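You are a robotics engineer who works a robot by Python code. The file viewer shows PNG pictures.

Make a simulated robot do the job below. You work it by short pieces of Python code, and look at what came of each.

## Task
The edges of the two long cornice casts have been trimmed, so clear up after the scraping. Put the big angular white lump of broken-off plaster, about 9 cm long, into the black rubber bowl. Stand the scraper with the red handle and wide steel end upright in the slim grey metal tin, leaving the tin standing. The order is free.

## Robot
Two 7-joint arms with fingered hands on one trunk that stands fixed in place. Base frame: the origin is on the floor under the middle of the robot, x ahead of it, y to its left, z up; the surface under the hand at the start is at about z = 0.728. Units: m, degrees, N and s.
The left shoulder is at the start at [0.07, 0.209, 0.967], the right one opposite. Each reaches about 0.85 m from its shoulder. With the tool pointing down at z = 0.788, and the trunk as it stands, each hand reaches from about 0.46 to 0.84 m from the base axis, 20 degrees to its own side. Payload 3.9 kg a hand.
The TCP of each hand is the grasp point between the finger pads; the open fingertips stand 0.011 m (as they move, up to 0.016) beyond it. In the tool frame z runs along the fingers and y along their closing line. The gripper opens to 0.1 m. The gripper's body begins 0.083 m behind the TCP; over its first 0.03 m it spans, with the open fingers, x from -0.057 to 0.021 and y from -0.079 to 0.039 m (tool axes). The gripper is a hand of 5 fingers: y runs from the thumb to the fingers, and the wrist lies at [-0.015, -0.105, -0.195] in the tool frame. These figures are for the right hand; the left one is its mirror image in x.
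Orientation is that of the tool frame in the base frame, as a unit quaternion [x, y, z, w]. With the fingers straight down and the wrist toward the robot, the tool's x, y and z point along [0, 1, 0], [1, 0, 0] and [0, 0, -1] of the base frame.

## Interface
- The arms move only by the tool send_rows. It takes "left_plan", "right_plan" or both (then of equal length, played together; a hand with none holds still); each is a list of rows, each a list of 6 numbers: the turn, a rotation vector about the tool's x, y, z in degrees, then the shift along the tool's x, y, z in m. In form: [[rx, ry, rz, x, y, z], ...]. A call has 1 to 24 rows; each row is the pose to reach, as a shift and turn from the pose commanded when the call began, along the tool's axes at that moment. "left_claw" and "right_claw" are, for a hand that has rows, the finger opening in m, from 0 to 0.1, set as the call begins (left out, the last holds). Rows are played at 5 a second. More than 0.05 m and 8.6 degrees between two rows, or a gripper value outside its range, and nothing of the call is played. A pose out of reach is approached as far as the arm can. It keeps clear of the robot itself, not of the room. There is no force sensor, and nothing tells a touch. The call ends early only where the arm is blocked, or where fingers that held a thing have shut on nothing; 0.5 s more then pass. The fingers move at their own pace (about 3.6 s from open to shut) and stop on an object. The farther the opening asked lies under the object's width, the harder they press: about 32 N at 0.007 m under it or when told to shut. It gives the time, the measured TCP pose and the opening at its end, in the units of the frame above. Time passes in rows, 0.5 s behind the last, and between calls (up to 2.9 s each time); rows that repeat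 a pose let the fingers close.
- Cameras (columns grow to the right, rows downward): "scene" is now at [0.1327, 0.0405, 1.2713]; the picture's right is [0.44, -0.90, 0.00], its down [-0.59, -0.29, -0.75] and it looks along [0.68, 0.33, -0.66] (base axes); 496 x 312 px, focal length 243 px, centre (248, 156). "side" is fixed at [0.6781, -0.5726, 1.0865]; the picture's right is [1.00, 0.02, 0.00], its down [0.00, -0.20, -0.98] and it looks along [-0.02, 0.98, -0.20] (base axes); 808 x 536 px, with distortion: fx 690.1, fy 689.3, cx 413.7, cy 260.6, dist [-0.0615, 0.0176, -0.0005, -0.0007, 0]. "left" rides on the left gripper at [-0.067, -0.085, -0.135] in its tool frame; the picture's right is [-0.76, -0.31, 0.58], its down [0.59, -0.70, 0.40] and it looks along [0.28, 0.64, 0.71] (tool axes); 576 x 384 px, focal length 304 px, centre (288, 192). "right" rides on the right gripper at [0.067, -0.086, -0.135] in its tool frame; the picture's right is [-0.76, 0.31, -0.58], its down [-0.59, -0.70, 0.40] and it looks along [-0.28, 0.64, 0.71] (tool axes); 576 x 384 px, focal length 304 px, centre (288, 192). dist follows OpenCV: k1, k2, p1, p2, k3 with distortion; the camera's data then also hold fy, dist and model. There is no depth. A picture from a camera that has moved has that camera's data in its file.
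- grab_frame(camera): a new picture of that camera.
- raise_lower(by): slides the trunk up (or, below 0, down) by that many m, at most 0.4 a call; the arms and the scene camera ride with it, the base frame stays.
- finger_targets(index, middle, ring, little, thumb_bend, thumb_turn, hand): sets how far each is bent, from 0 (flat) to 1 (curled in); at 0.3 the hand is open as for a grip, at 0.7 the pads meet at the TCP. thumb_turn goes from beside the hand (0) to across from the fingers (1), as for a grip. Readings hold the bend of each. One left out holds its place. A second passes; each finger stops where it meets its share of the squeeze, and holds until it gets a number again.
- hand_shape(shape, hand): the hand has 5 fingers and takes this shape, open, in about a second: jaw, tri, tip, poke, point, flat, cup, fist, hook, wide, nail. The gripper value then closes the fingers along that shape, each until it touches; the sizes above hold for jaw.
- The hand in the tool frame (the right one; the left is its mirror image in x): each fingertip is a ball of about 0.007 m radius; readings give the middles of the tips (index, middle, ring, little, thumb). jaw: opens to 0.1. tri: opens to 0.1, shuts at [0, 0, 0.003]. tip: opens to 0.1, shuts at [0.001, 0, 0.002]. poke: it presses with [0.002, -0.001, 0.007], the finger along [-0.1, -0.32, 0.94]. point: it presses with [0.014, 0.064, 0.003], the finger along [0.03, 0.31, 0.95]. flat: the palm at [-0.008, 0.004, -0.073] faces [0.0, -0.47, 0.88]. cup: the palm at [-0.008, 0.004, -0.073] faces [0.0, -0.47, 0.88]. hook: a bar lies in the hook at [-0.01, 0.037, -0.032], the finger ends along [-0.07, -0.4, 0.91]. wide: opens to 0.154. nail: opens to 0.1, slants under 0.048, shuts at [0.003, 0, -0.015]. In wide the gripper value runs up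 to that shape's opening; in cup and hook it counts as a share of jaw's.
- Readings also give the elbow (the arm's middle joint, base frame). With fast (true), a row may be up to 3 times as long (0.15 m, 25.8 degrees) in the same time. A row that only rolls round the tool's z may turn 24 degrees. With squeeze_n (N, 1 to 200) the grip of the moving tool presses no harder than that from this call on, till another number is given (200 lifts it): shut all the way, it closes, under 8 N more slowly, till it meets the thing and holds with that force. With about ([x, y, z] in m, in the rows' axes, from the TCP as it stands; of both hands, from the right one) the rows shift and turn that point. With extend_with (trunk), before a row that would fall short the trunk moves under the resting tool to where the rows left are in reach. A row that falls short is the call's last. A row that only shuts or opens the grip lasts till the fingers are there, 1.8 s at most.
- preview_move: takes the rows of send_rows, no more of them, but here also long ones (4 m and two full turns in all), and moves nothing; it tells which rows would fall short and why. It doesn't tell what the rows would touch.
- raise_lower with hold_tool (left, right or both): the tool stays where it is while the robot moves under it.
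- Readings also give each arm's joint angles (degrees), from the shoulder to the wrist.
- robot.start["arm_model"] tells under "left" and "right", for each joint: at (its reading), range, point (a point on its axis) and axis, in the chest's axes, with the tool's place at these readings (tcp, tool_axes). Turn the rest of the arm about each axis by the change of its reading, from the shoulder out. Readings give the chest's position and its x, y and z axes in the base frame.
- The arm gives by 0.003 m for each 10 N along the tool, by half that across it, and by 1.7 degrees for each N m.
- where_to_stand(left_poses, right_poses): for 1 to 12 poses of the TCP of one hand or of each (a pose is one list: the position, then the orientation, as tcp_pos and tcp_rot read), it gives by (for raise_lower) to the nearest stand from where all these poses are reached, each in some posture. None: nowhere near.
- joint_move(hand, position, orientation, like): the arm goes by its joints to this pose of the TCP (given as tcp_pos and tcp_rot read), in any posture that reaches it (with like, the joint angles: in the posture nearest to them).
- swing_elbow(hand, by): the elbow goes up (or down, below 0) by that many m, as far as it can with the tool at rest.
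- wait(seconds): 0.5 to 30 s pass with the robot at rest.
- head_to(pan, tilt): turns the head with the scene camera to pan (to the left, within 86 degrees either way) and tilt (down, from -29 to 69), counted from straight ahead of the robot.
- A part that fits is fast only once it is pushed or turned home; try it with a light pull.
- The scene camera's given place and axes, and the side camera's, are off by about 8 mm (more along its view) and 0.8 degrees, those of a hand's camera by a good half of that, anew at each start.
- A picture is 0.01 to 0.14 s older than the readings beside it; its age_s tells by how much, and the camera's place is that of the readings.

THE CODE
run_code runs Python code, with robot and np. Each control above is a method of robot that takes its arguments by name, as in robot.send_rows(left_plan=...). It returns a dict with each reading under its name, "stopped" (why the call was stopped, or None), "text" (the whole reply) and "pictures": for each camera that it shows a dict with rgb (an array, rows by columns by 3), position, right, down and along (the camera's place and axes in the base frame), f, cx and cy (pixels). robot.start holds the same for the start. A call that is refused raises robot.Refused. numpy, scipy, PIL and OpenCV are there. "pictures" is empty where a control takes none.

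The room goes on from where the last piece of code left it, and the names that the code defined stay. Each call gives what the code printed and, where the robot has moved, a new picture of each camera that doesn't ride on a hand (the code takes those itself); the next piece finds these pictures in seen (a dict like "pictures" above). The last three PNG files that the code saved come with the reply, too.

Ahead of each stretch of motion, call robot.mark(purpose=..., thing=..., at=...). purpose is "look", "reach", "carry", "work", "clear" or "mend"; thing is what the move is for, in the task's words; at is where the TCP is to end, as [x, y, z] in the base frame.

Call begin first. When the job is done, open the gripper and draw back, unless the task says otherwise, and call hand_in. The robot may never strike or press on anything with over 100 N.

Request:
begin()

```text
The code runs in /workdir/runs/start0.
t: 0.0
left_tcp_pos: [0.4588, 0.3678, 0.9744]
left_tcp_rot: [0.585, 0.811, 0.0, 0.0]
left_gripper_width: 0.0995
left_shape: jaw
left_bend: [0.3, 0.3, 0.3, 0.3, 0.3, 0.98]
left_fingertips: [[-0.0066, 0.0549, -0.0005], [0.0111, 0.0563, 0.0045], [0.0284, 0.0584, 0.0], [0.0436, 0.0541, -0.0208], [0.0003, -0.0582, 0.0033]]
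left_joint angles: [152.2, 87.2, 62.5, 118.0, -60.4, -115.5, 83.5]
left_elbow: [0.1, 0.4929, 0.9972]
right_tcp_pos: [0.568, 0.0011, 1.0798]
right_tcp_rot: [0.585, 0.811, 0.0, 0.0]
right_gripper_width: 0.0999
right_shape: jaw
right_bend: [0.3, 0.3, 0.3, 0.3, 0.3, 0.98]
right_fingertips: [[0.0062, 0.0545, -0.0002], [-0.0107, 0.0567, 0.004], [-0.0285, 0.0565, -0.0003], [-0.0435, 0.0526, -0.0209], [0.0, -0.0582, 0.0028]]
right_joint angles: [144.7, 19.5, 64.2, 75.4, 97.1, 81.5, -171.3]
right_elbow: [0.2429, -0.2803, 1.1891]
trunk travel left (down, up): [-0.609, 0.231]
chest position: [-0.0007, -0.0004, 0.9671]
chest axes: [[1.0, 0.0, 0.0], [0.0, 1.0, 0.0], [0.0, 0.0, 1.0]]
head pan, tilt: [26.1, 41.2]
at 0 s; pictures: scene, side
```

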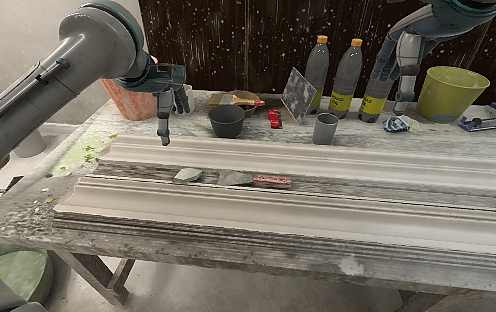

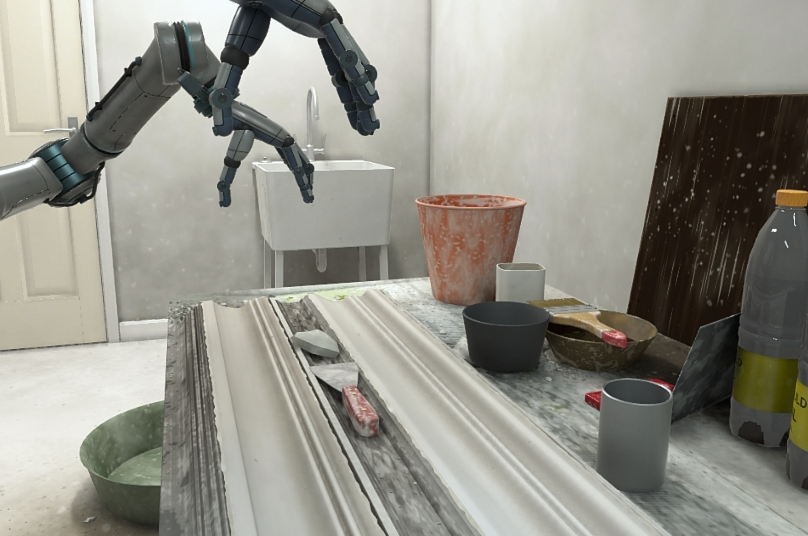

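```python
import numpy as np, cv2
from PIL import Image
s=robot.start
print(s.keys())
for k,v in s['pictures'].items():
    print(k,{a:b for a,b in v.items() if a!='rgb'})
print(s['arm_model'])
def crop(p,box,sc,name):
    im=Image.fromarray(p['rgb'] if isinstance(p,dict) else p).crop(box)
    im=im.resize((im.width*sc,im.height*sc),Image.BICUBIC); im.save(name)
crop(s['pictures']['scene'],(150,80,360,220),6,'a.png')
crop(s['pictures']['side'],(260,270,460,470),5,'b.png')
crop(s['pictures']['side'],(430,230,808,536),3,'c.png')
```

```text
dict_keys(['stopped', 'text', 't', 'left_tcp_pos', 'left_tcp_rot', 'left_gripper_width', 'left_shape', 'left_bend', 'left_fingertips', 'left_joint angles', 'left_elbow', 'right_tcp_pos', 'right_tcp_rot', 'right_gripper_width', 'right_shape', 'right_bend', 'right_fingertips', 'right_joint angles', 'right_elbow', 'trunk travel left (down, up)', 'chest position', 'chest axes', 'head pan, tilt', 'pictures', 'arm_model'])
scene {'position': array([0.1327, 0.0405, 1.2713]), 'right': array([ 0.4395, -0.8982,  0.    ]), 'down': array([-0.5919, -0.2896, -0.7522]), 'along': array([ 0.6756,  0.3306, -0.659 ]), 'f': 242.6, 'cx': 248.0, 'cy': 156.0, 'age_s': 0.03}
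right {'position': array([0.466 , 0.0355, 1.2138]), 'right': array([ 0.529 , -0.6215,  0.5778]), 'down': array([-0.48  , -0.7807, -0.4003]), 'along': array([ 0.6998, -0.0656, -0.7112]), 'f': 304.1, 'cx': 288.0, 'cy': 192.0, 'age_s': 0.022}
left {'position': array([0.3972, 0.2786, 1.1073]), 'right': array([-0.0516, -0.815 , -0.5772]), 'down': array([-0.8531,  0.3365, -0.3988]), 'along': array([ 0.5192,  0.4718, -0.7126]), 'f': 304.1, 'cx': 288.0, 'cy': 192.0, 'age_s': 0.028}
side {'position': array([ 0.6781, -0.5726,  1.0865]), 'right': array([0.9997, 0.0227, 0.    ]), 'down': array([ 0.0046, -0.2019, -0.9794]), 'along': array([-0.0223,  0.9791, -0.202 ]), 'f': 690.1, 'cx': 413.7, 'cy': 260.6, 'fy': 689.3, 'dist': array([-0.0615,  0.0176, -0.0005, -0.0007,  0.    ]), 'model': 'radial', 'age_s': 0.03}
{'left': {'at': [152.19, 87.24, 62.47, 117.99, -60.4, -115.47, 83.47], 'range': [[-66.0, 170.0], [-23.0, 147.0], [-147.0, 147.0], [2.0, 144.0], [-164.0, 164.0], [-164.0, 164.0], [-172.0, 172.0]], 'point': [[0.07, 0.1395, 0.0], [0.07, 0.2087, 0.0], [0.0719, 0.2951, 0.0037], [0.1009, 0.4953, 0.0291], [0.19, 0.4662, 0.0901], [0.3539, 0.3502, 0.2004], [0.3853, 0.3607, 0.1564]], 'axis': [[0.0, -1.0, 0.0], [-0.8845, 0.0, 0.4665], [-0.0225, -0.9988, -0.0426], [0.5691, 0.0223, -0.822], [-0.7153, 0.5065, -0.4815], [-0.9065, -0.4052, -0.1183], [-0.5711, -0.1899, 0.7986]], 'slides': [False, False, False, False, False, False, False], 'tcp': [0.4584, 0.3692, 0.0054], 'tool_axes': [[-0.3155, 0.9489, 0.0], [0.9489, 0.3156, 0.0], [0.0, 0.0, -1.0]]}, 'right': {'at': [144.68, 19.5, 64.22, 75.35, 97.12, 81.47, -171.29], 'range': [[-66.0, 170.0], [-23.0, 147.0], [-147.0, 147.0], [2.0, 144.0], [-164.0, 164.0], [-164.0, 164.0], [-172.0, 172.0]], 'point': [[0.07, -0.1395, 0.0], [0.07, -0.2087, 0.0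], [0.1171, -0.2376, 0.0665], [0.2427, -0.2798, 0.2214], [0.3244, -0.2163, 0.2639], [0.4731, -0.0475, 0.3071], [0.5046, -0.037, 0.2632]], 'axis': [[0.0, -1.0, 0.0], [0.816, 0.0, -0.5781], [0.5449, -0.3339, 0.7691], [-0.6508, 0.4099, 0.6391], [0.6493, 0.7368, 0.1886], [-0.0833, 0.8745, -0.4779], [0.5721, 0.1905, -0.7978]], 'slides': [False, False, False, False, False, False, False], 'tcp': [0.5684, 0.0001, 0.1123], 'tool_axes': [[-0.3156, 0.9489, 0.0003], [0.9489, 0.3156, 0.0014], [0.0013, 0.0007, -1.0]]}}
at 0 s; pictures: a.png, b.png, c.png
```

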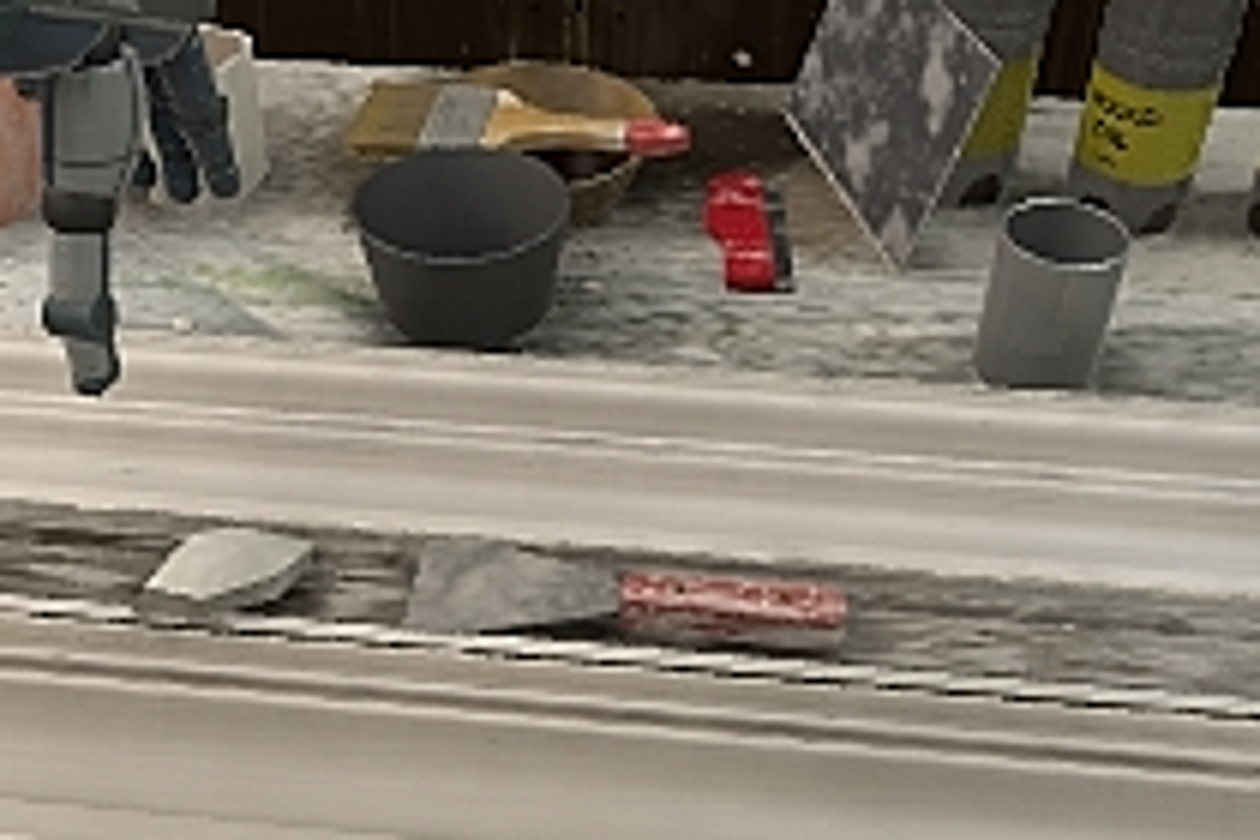

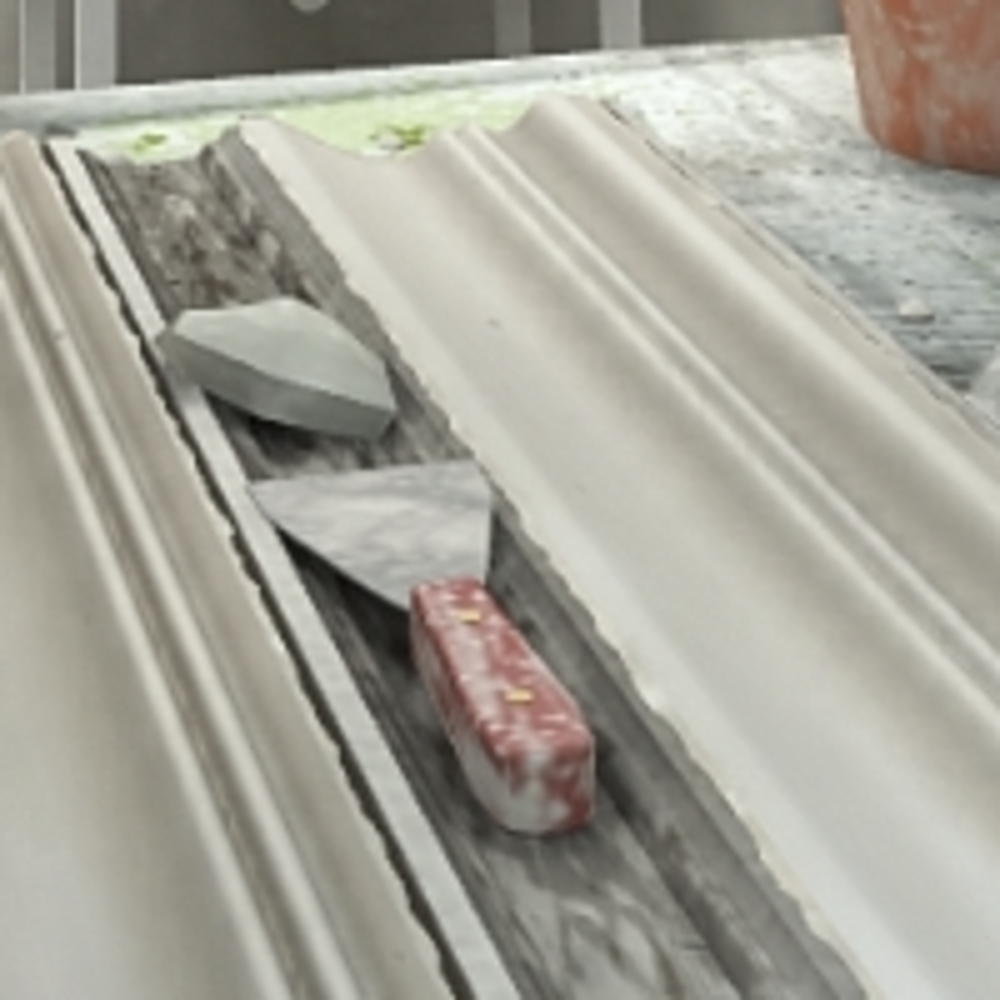

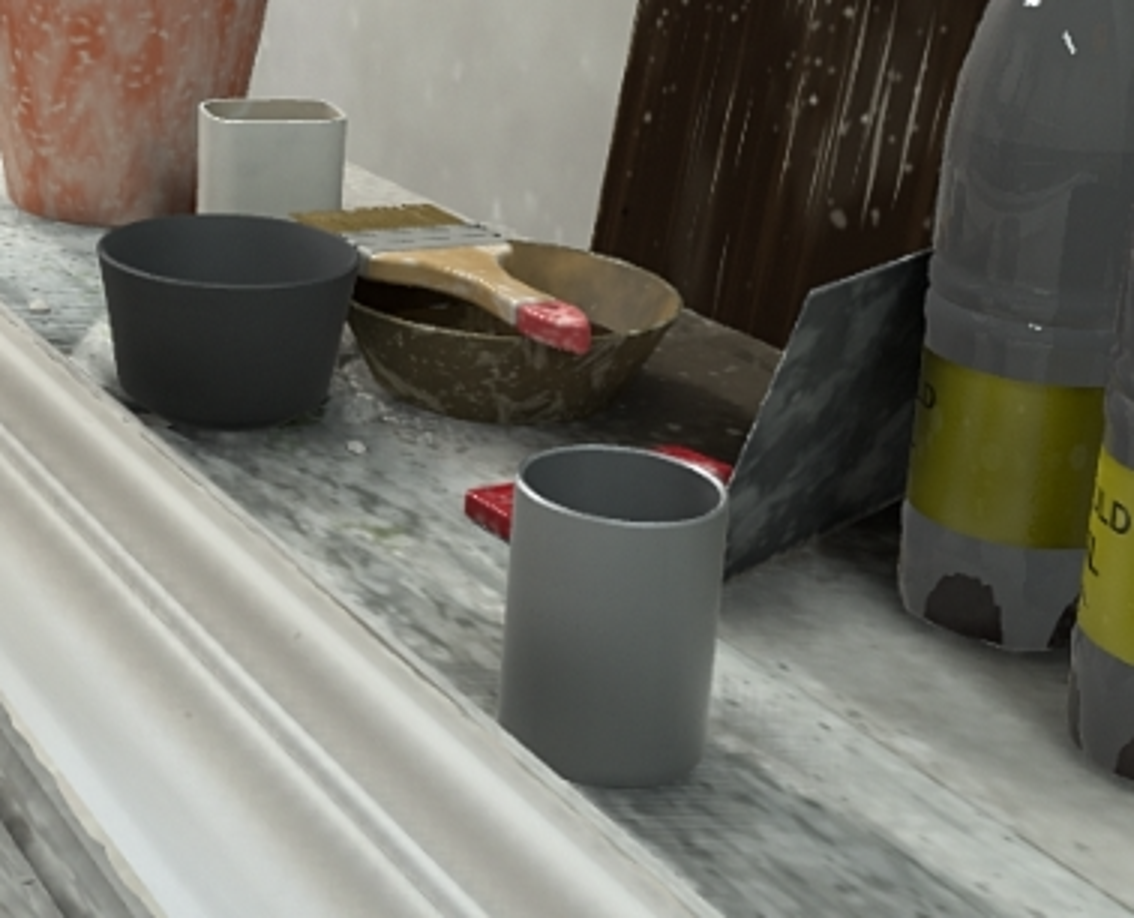

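```python
P=s['pictures']
crop(P['left'],(0,0,576,384),2,'a.png')
crop(P['right'],(0,0,576,384),2,'b.png')
crop(P['scene'],(0,0,496,312),3,'c.png')
def ray(p,u,v):
    if 'dist' in p:
        K=np.array([[p['f'],0,p['cx']],[0,p['fy'],p['cy']],[0,0,1]])
        x,y=cv2.undistortPoints(np.array([[[u,v]]],float),K,np.array(p['dist']))[0,0]
    else:
        x=(u-p['cx'])/p['f'];y=(v-p['cy'])/p['f']
    d=np.array(p['along'])+x*np.array(p['right'])+y*np.array(p['down'])
    return np.array(p['position']),d/np.linalg.norm(d)
def onz(p,u,v,z):
    o,d=ray(p,u,v);return o+d*(z-o[2])/d[2]
def tri(*obs):
    A=np.zeros((3,3));b=np.zeros(3);rs=[]
    for p,u,v in obs:
        o,d=ray(p,u,v);M=np.eye(3)-np.outer(d,d);A+=M;b+=M@o;rs.append((o,M))
    x=np.linalg.solve(A,b)
    return x.round(4),[round(float(np.linalg.norm(M@(x-o))),4) for o,M in rs]
def proj(p,X):
    X=np.atleast_2d(X)-np.array(p['position'])
    c=np.stack([X@p['right'],X@p['down'],X@p['along']],1)
    if 'dist' in p:
        K=np.array([[p['f'],0,p['cx']],[0,p['fy'],p['cy']],[0,0,1]])
        return cv2.projectPoints(c,np.zeros(3),np.zeros(3),K,np.array(p['dist']))[0][:,0]
    return np.stack([p['cx']+p['f']*c[:,0]/c[:,2],p['cy']+p['f']*c[:,1]/c[:,2]],1)
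sc=P['scene'];sd=P['side']
A=lambda x,y:(sc,150+x/6,80+y/6)
B=lambda x,y:(sd,260+x/5,270+y/5)
C=lambda x,y:(sd,430+x/3,230+y/3)
print('tin top',tri(A(1065,233),C(621,485)))
print('bowl top',tri(A(462,205),C(229,250)))
print('blade near corner',tri(A(402,628),B(248,484)))
print('blade far corner',tri(A(425,540),B(475,460)))
print('handle front top',tri(A(622,585),B(447,583)))
print('handle end top',tri(A(843,605),B(540,745)))
print('lump',tri(A(230,565),B(280,350)))
print('lump right corner',tri(A(313,547),B(396,410)))
```

```text
tin top (array([0.8987, 0.1078, 0.8098]), [0.0035, 0.0035])
bowl top (array([0.798 , 0.4529, 0.7937]), [0.0012, 0.0012])
blade near corner (array([0.5142, 0.3261, 0.7509]), [0.0007, 0.0007])
blade far corner (array([0.5738, 0.3491, 0.749 ]), [0.0006, 0.0006])
handle front top (array([0.5796, 0.2408, 0.7575]), [0.0013, 0.0013])
handle end top (array([0.6118, 0.1397, 0.7601]), [0.0012, 0.0012])
lump (array([0.5077, 0.4204, 0.7582]), [0.0002, 0.0002])
lump right corner (array([0.5454, 0.3987, 0.7469]), [0.0, 0.0])
at 0 s; pictures: a.png, b.png, c.png
```

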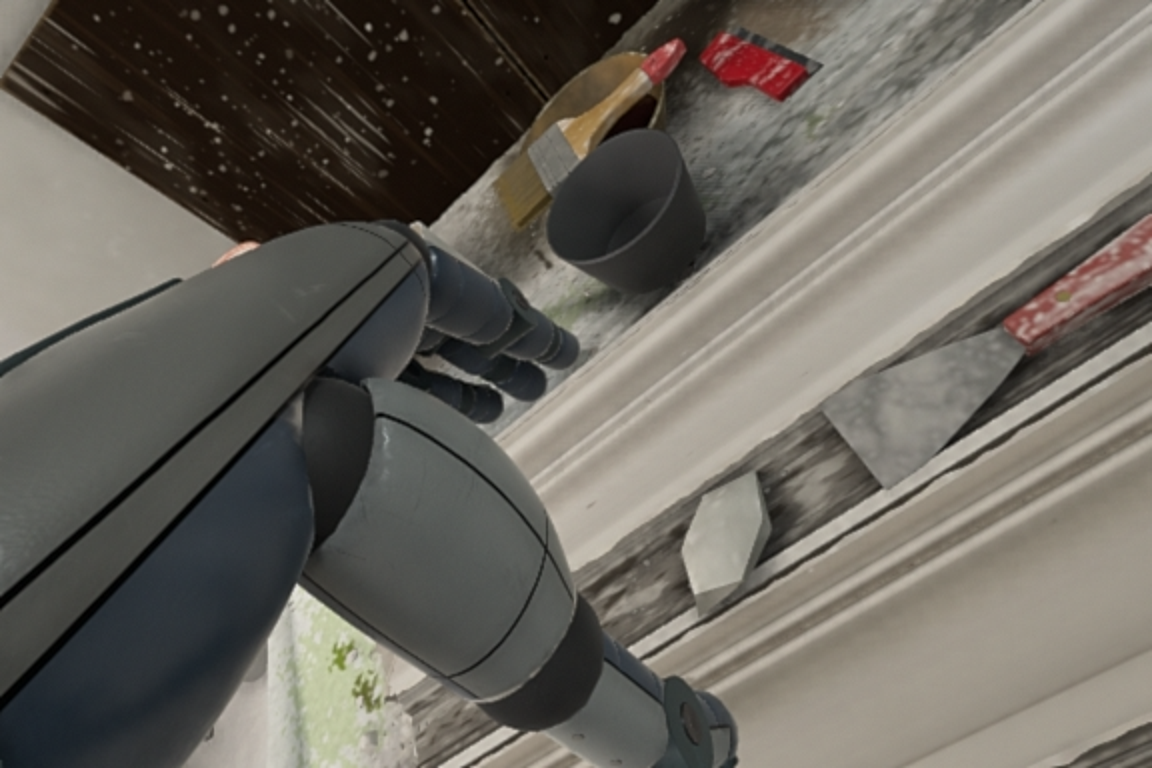

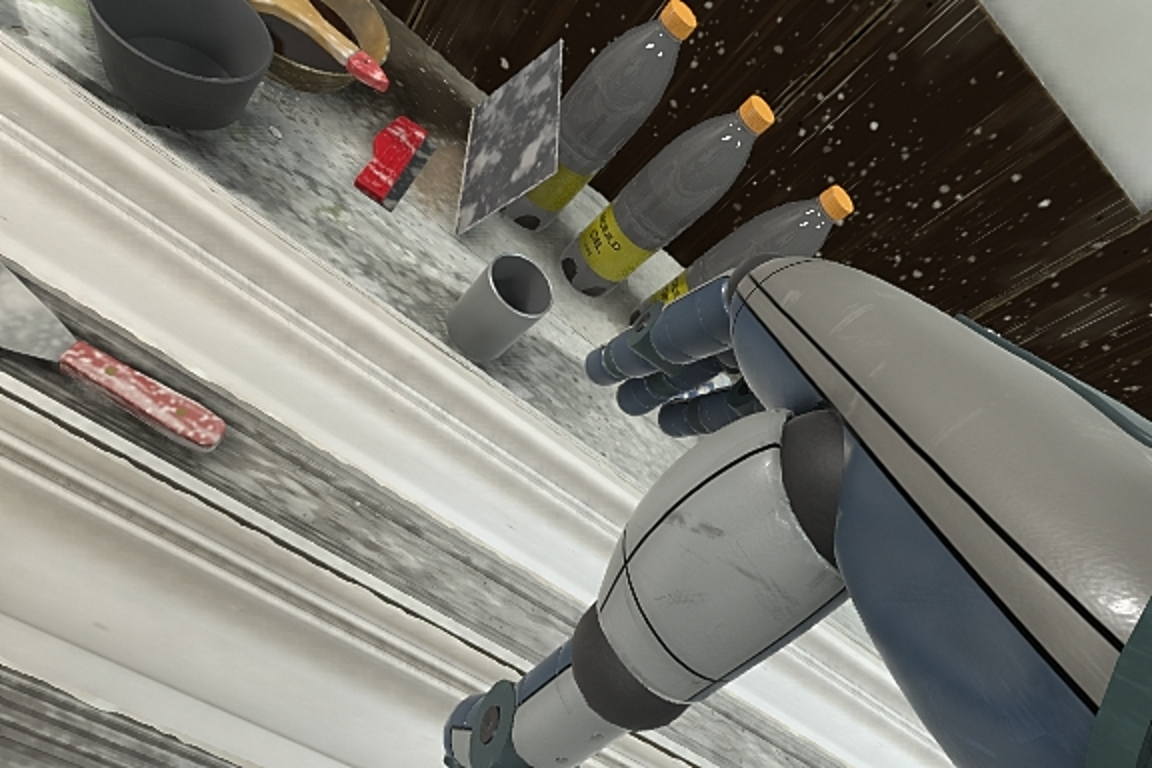

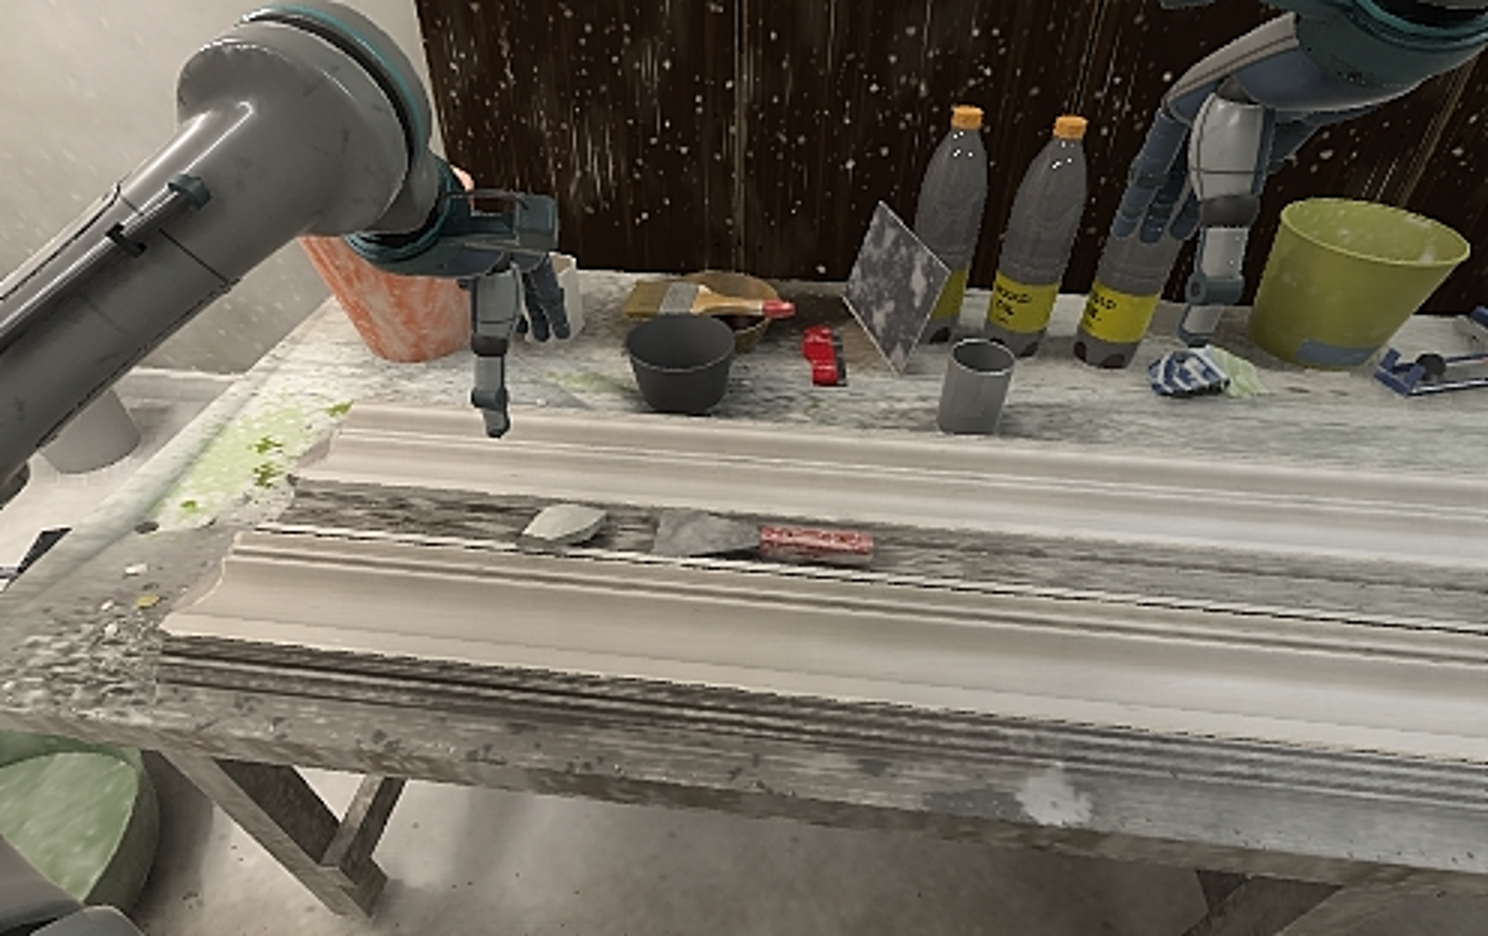

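```python
def grab(cam,n=1):
    ims=[]
    for i in range(n):
        r=robot.grab_frame(camera=cam)
        p=r['pictures'][cam]; ims.append(p['rgb'].astype(float))
    p=dict(p);p['rgb']=np.clip(np.mean(ims,0),0,255).astype(np.uint8)
    return p
G={c:grab(c,3) for c in ['scene','side','left','right']}
from PIL import ImageDraw
def zoom(p,box,sc,name,pts=None,step=10):
    im=Image.fromarray(p['rgb']).crop(box)
    im=im.resize((im.width*sc,im.height*sc),Image.BICUBIC)
    d=ImageDraw.Draw(im)
    for u in range((box[0]//step+1)*step,box[2],step):
        x=(u-box[0]+0.5)*sc; d.line([(x,0),(x,8)],fill='yellow'); d.text((x+2,8),str(u),fill='blue')
    for v in range((box[1]//step+1)*step,box[3],step):
        y=(v-box[1]+0.5)*sc; d.line([(0,y),(8,y)],fill='yellow'); d.text((10,y-5),str(v),fill='blue')
    if pts is not None:
        for u,v in proj(p,np.array(pts)):
            x=(u-box[0]+0.5)*sc;y=(v-box[1]+0.5)*sc
            d.ellipse([x-2,y-2,x+2,y+2],fill='lime')
    im.save(name)
zoom(G['left'],(320,90,576,330),5,'a.png')
zoom(G['right'],(0,100,300,250),5,'b.png')
zoom(G['scene'],(165,160,305,200),10,'c.png')
```

```text
at 0 s; pictures: a.png, b.png, c.png
```

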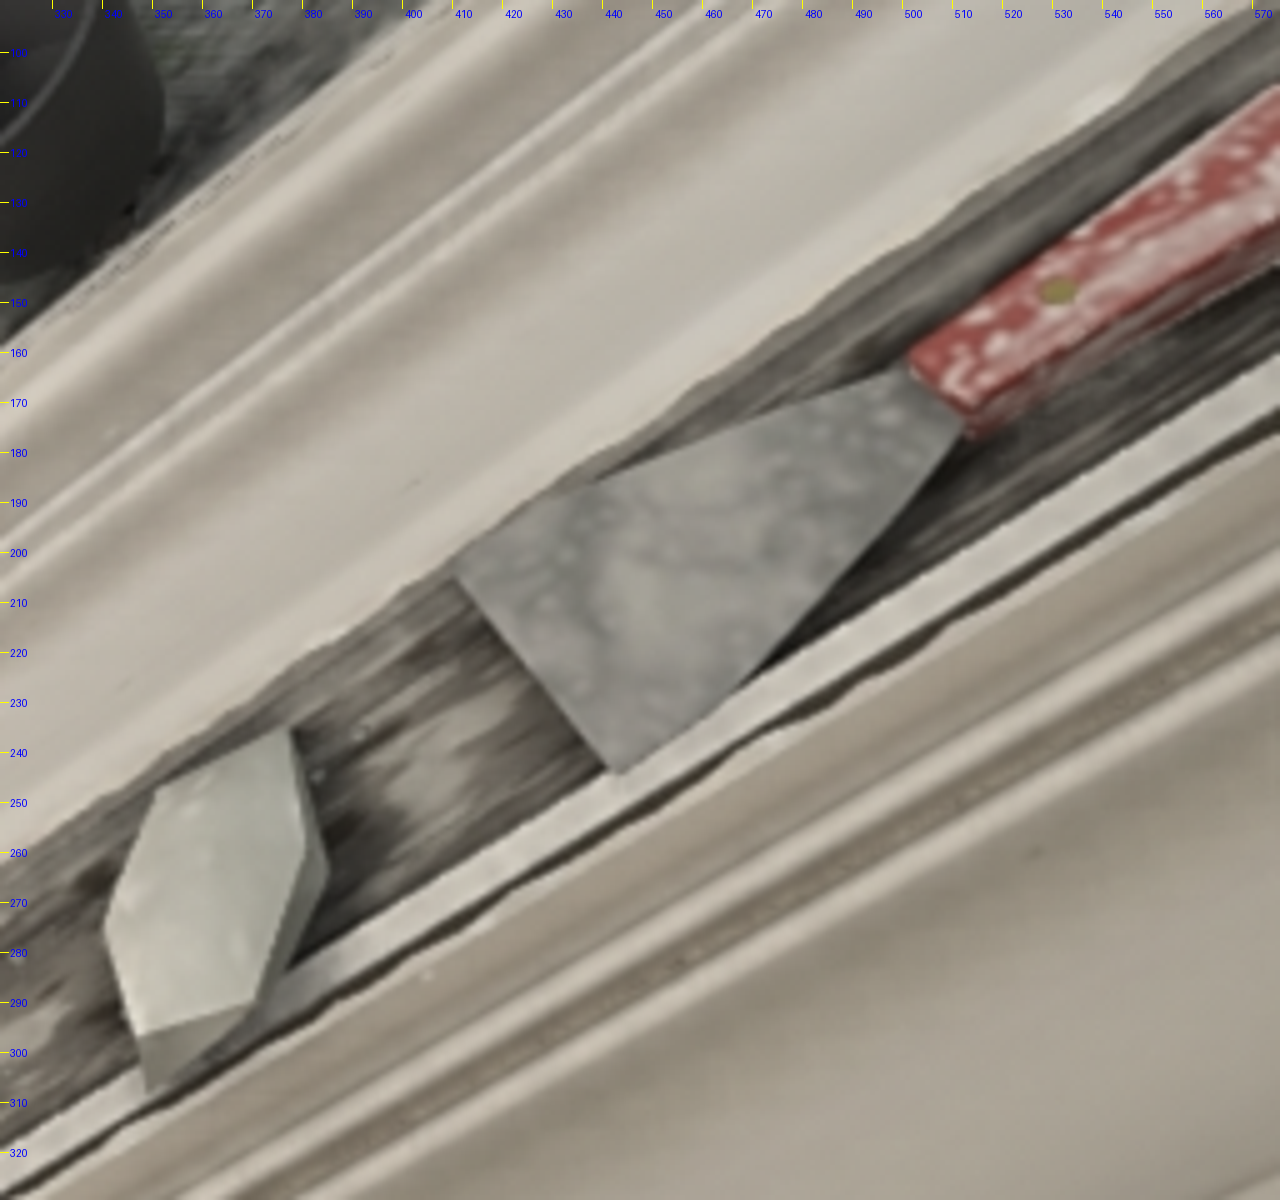

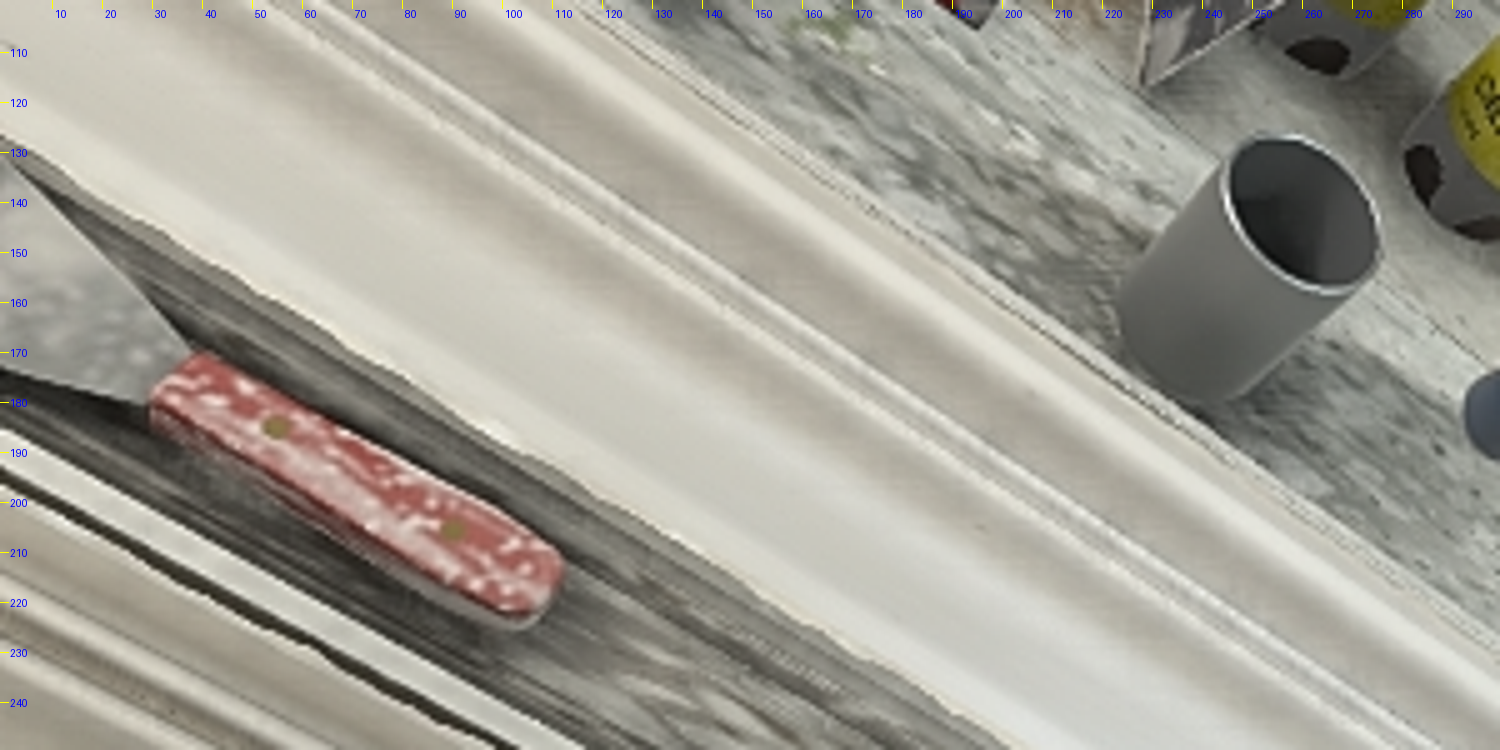

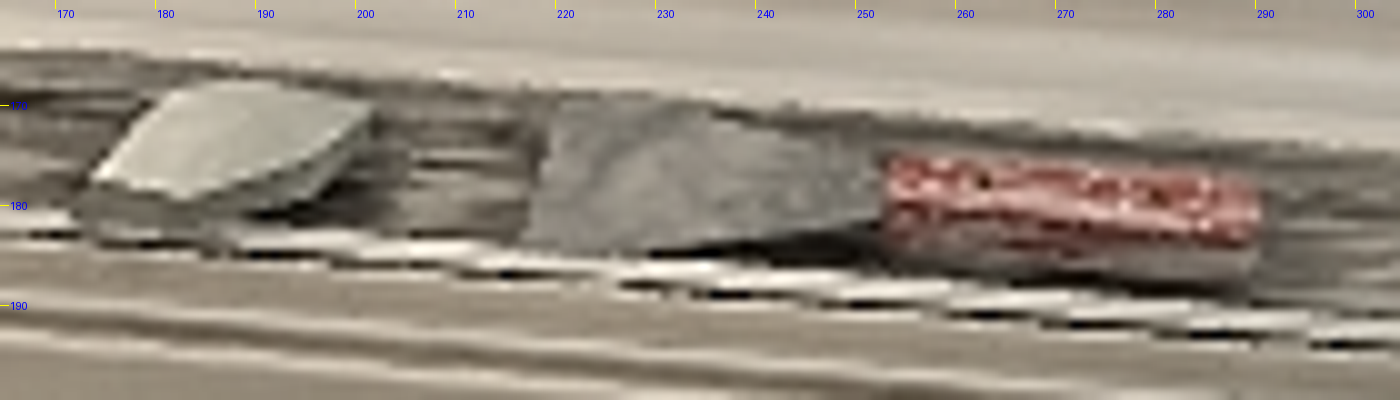

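```python
zoom(G['side'],(275,320,400,445),10,'a.png')
zoom(G['side'],(570,300,780,510),6,'b.png')
zoom(G['scene'],(200,25,380,155),8,'c.png')
```

```text
at 0 s; pictures: a.png, b.png, c.png
```

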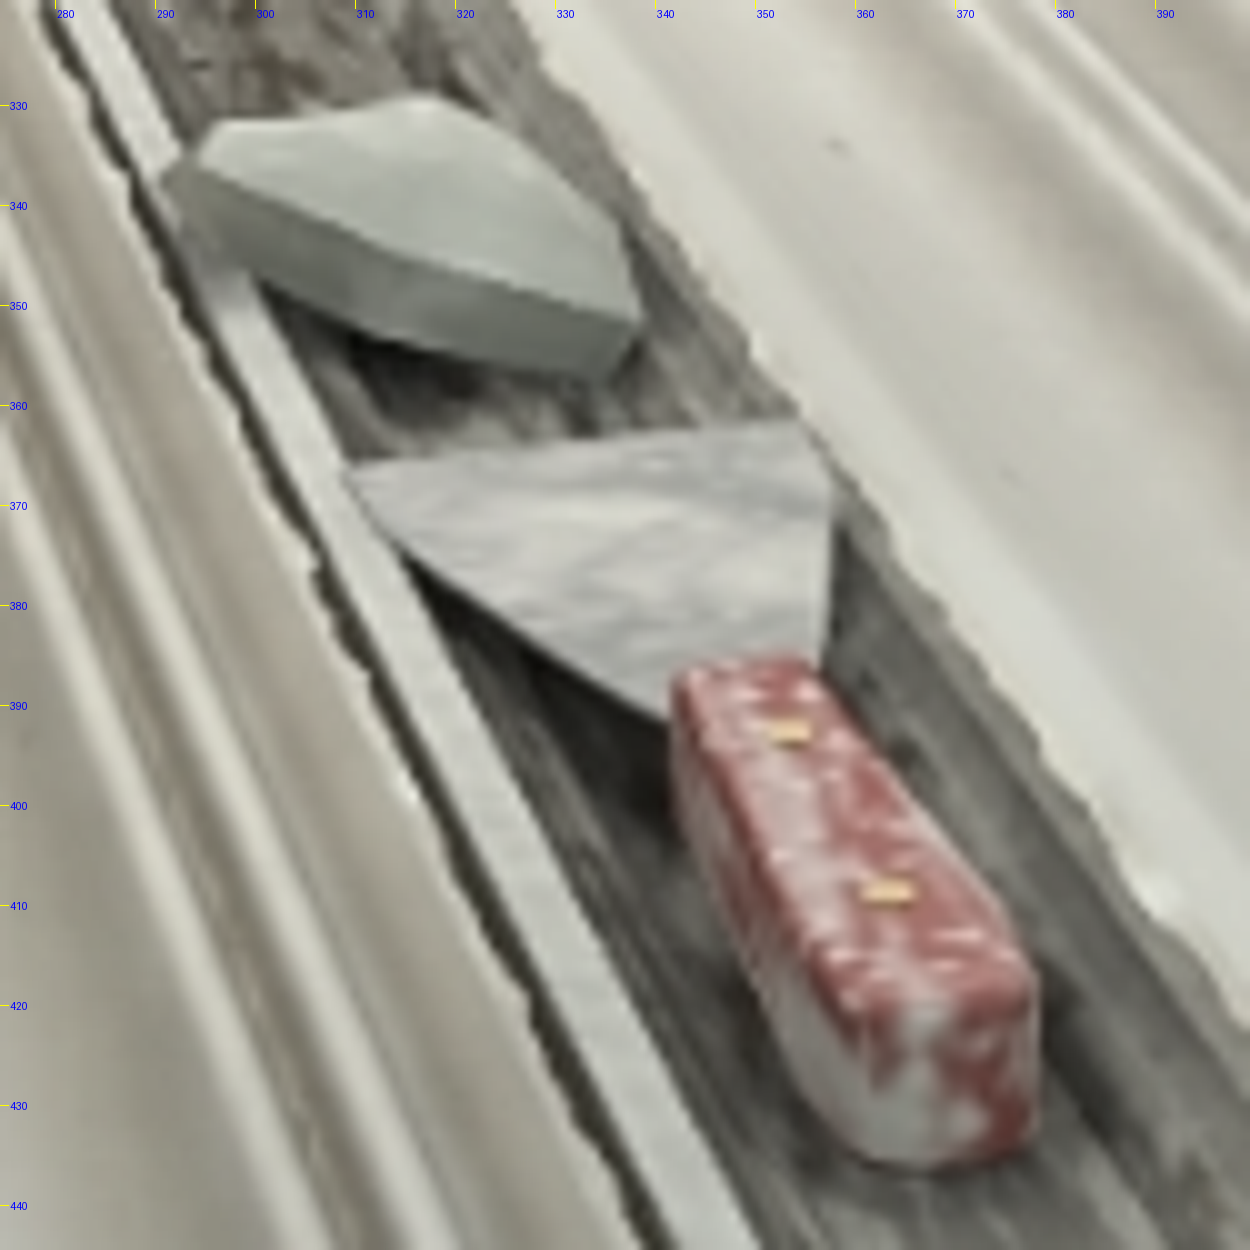

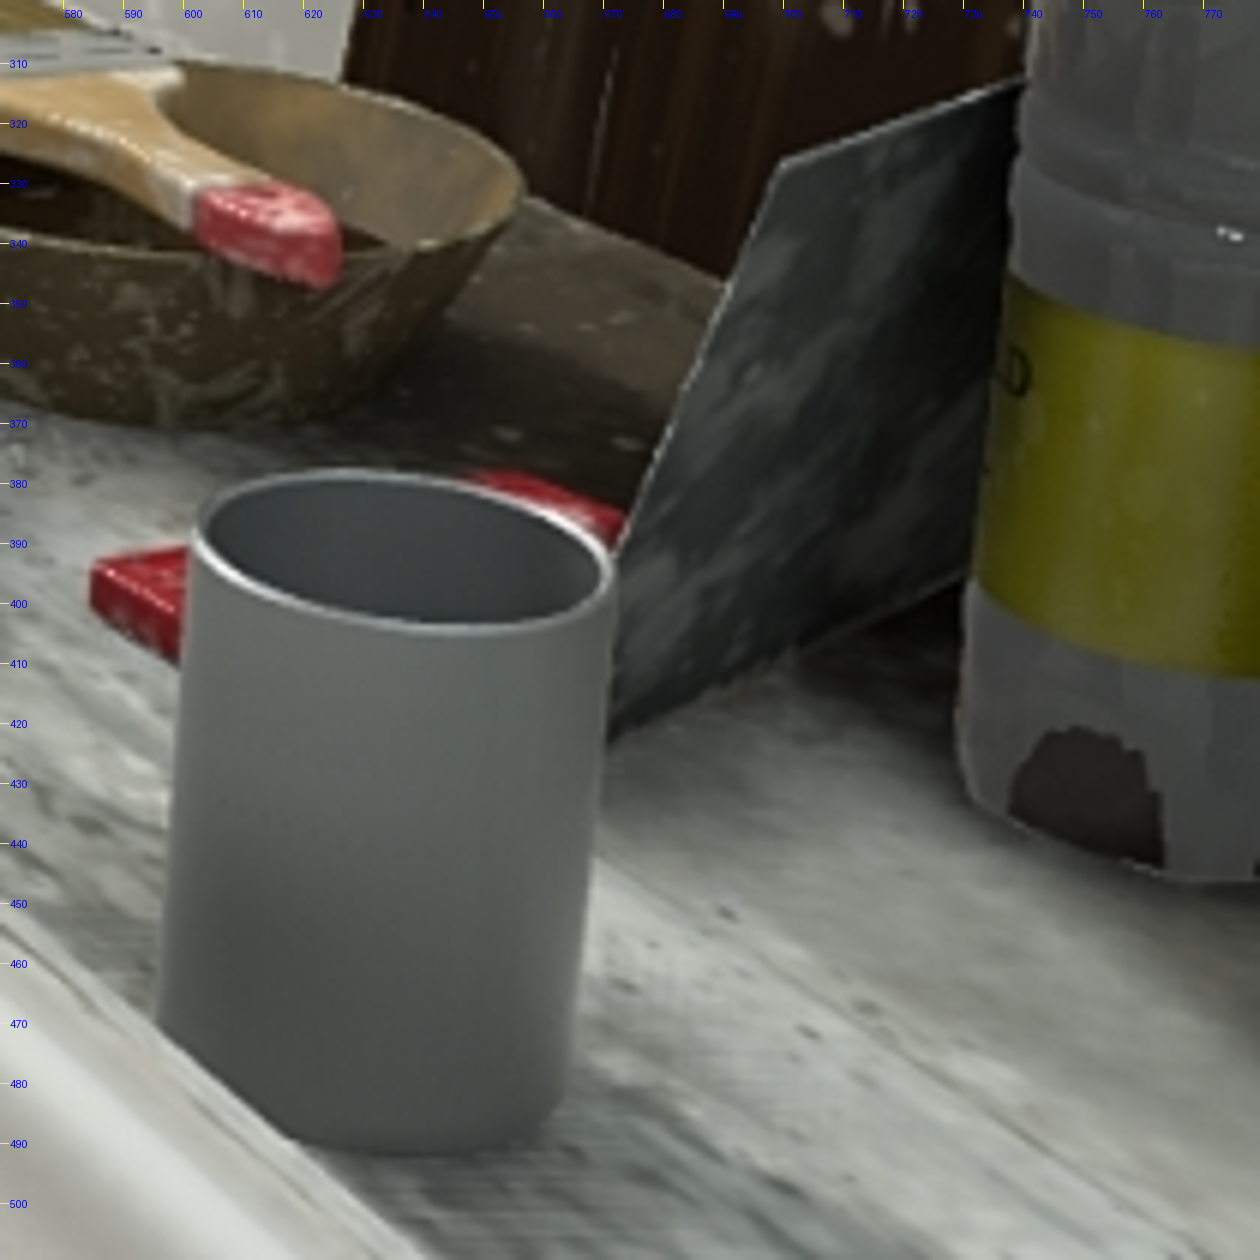

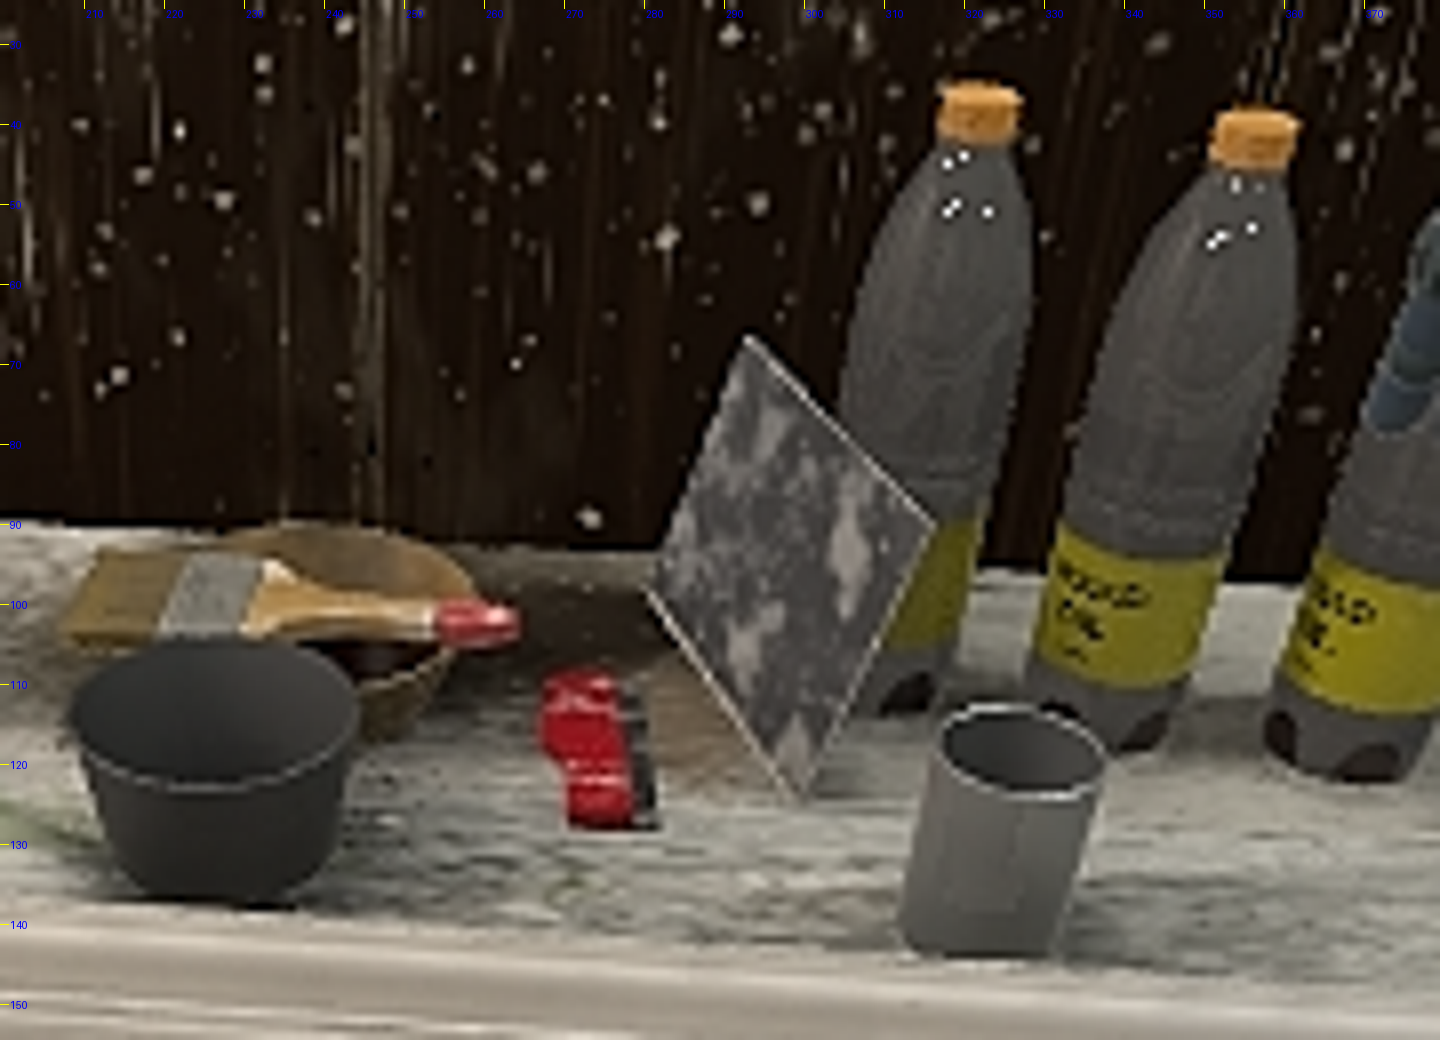

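```python
zoom(G['right'],(160,0,440,190),5,'a.png')
zoom(G['left'],(230,0,430,160),7,'b.png')
zoom(G['side'],(180,60,400,220),6,'c.png',pts=None)
```

```text
at 0 s; pictures: a.png, b.png, c.png
```

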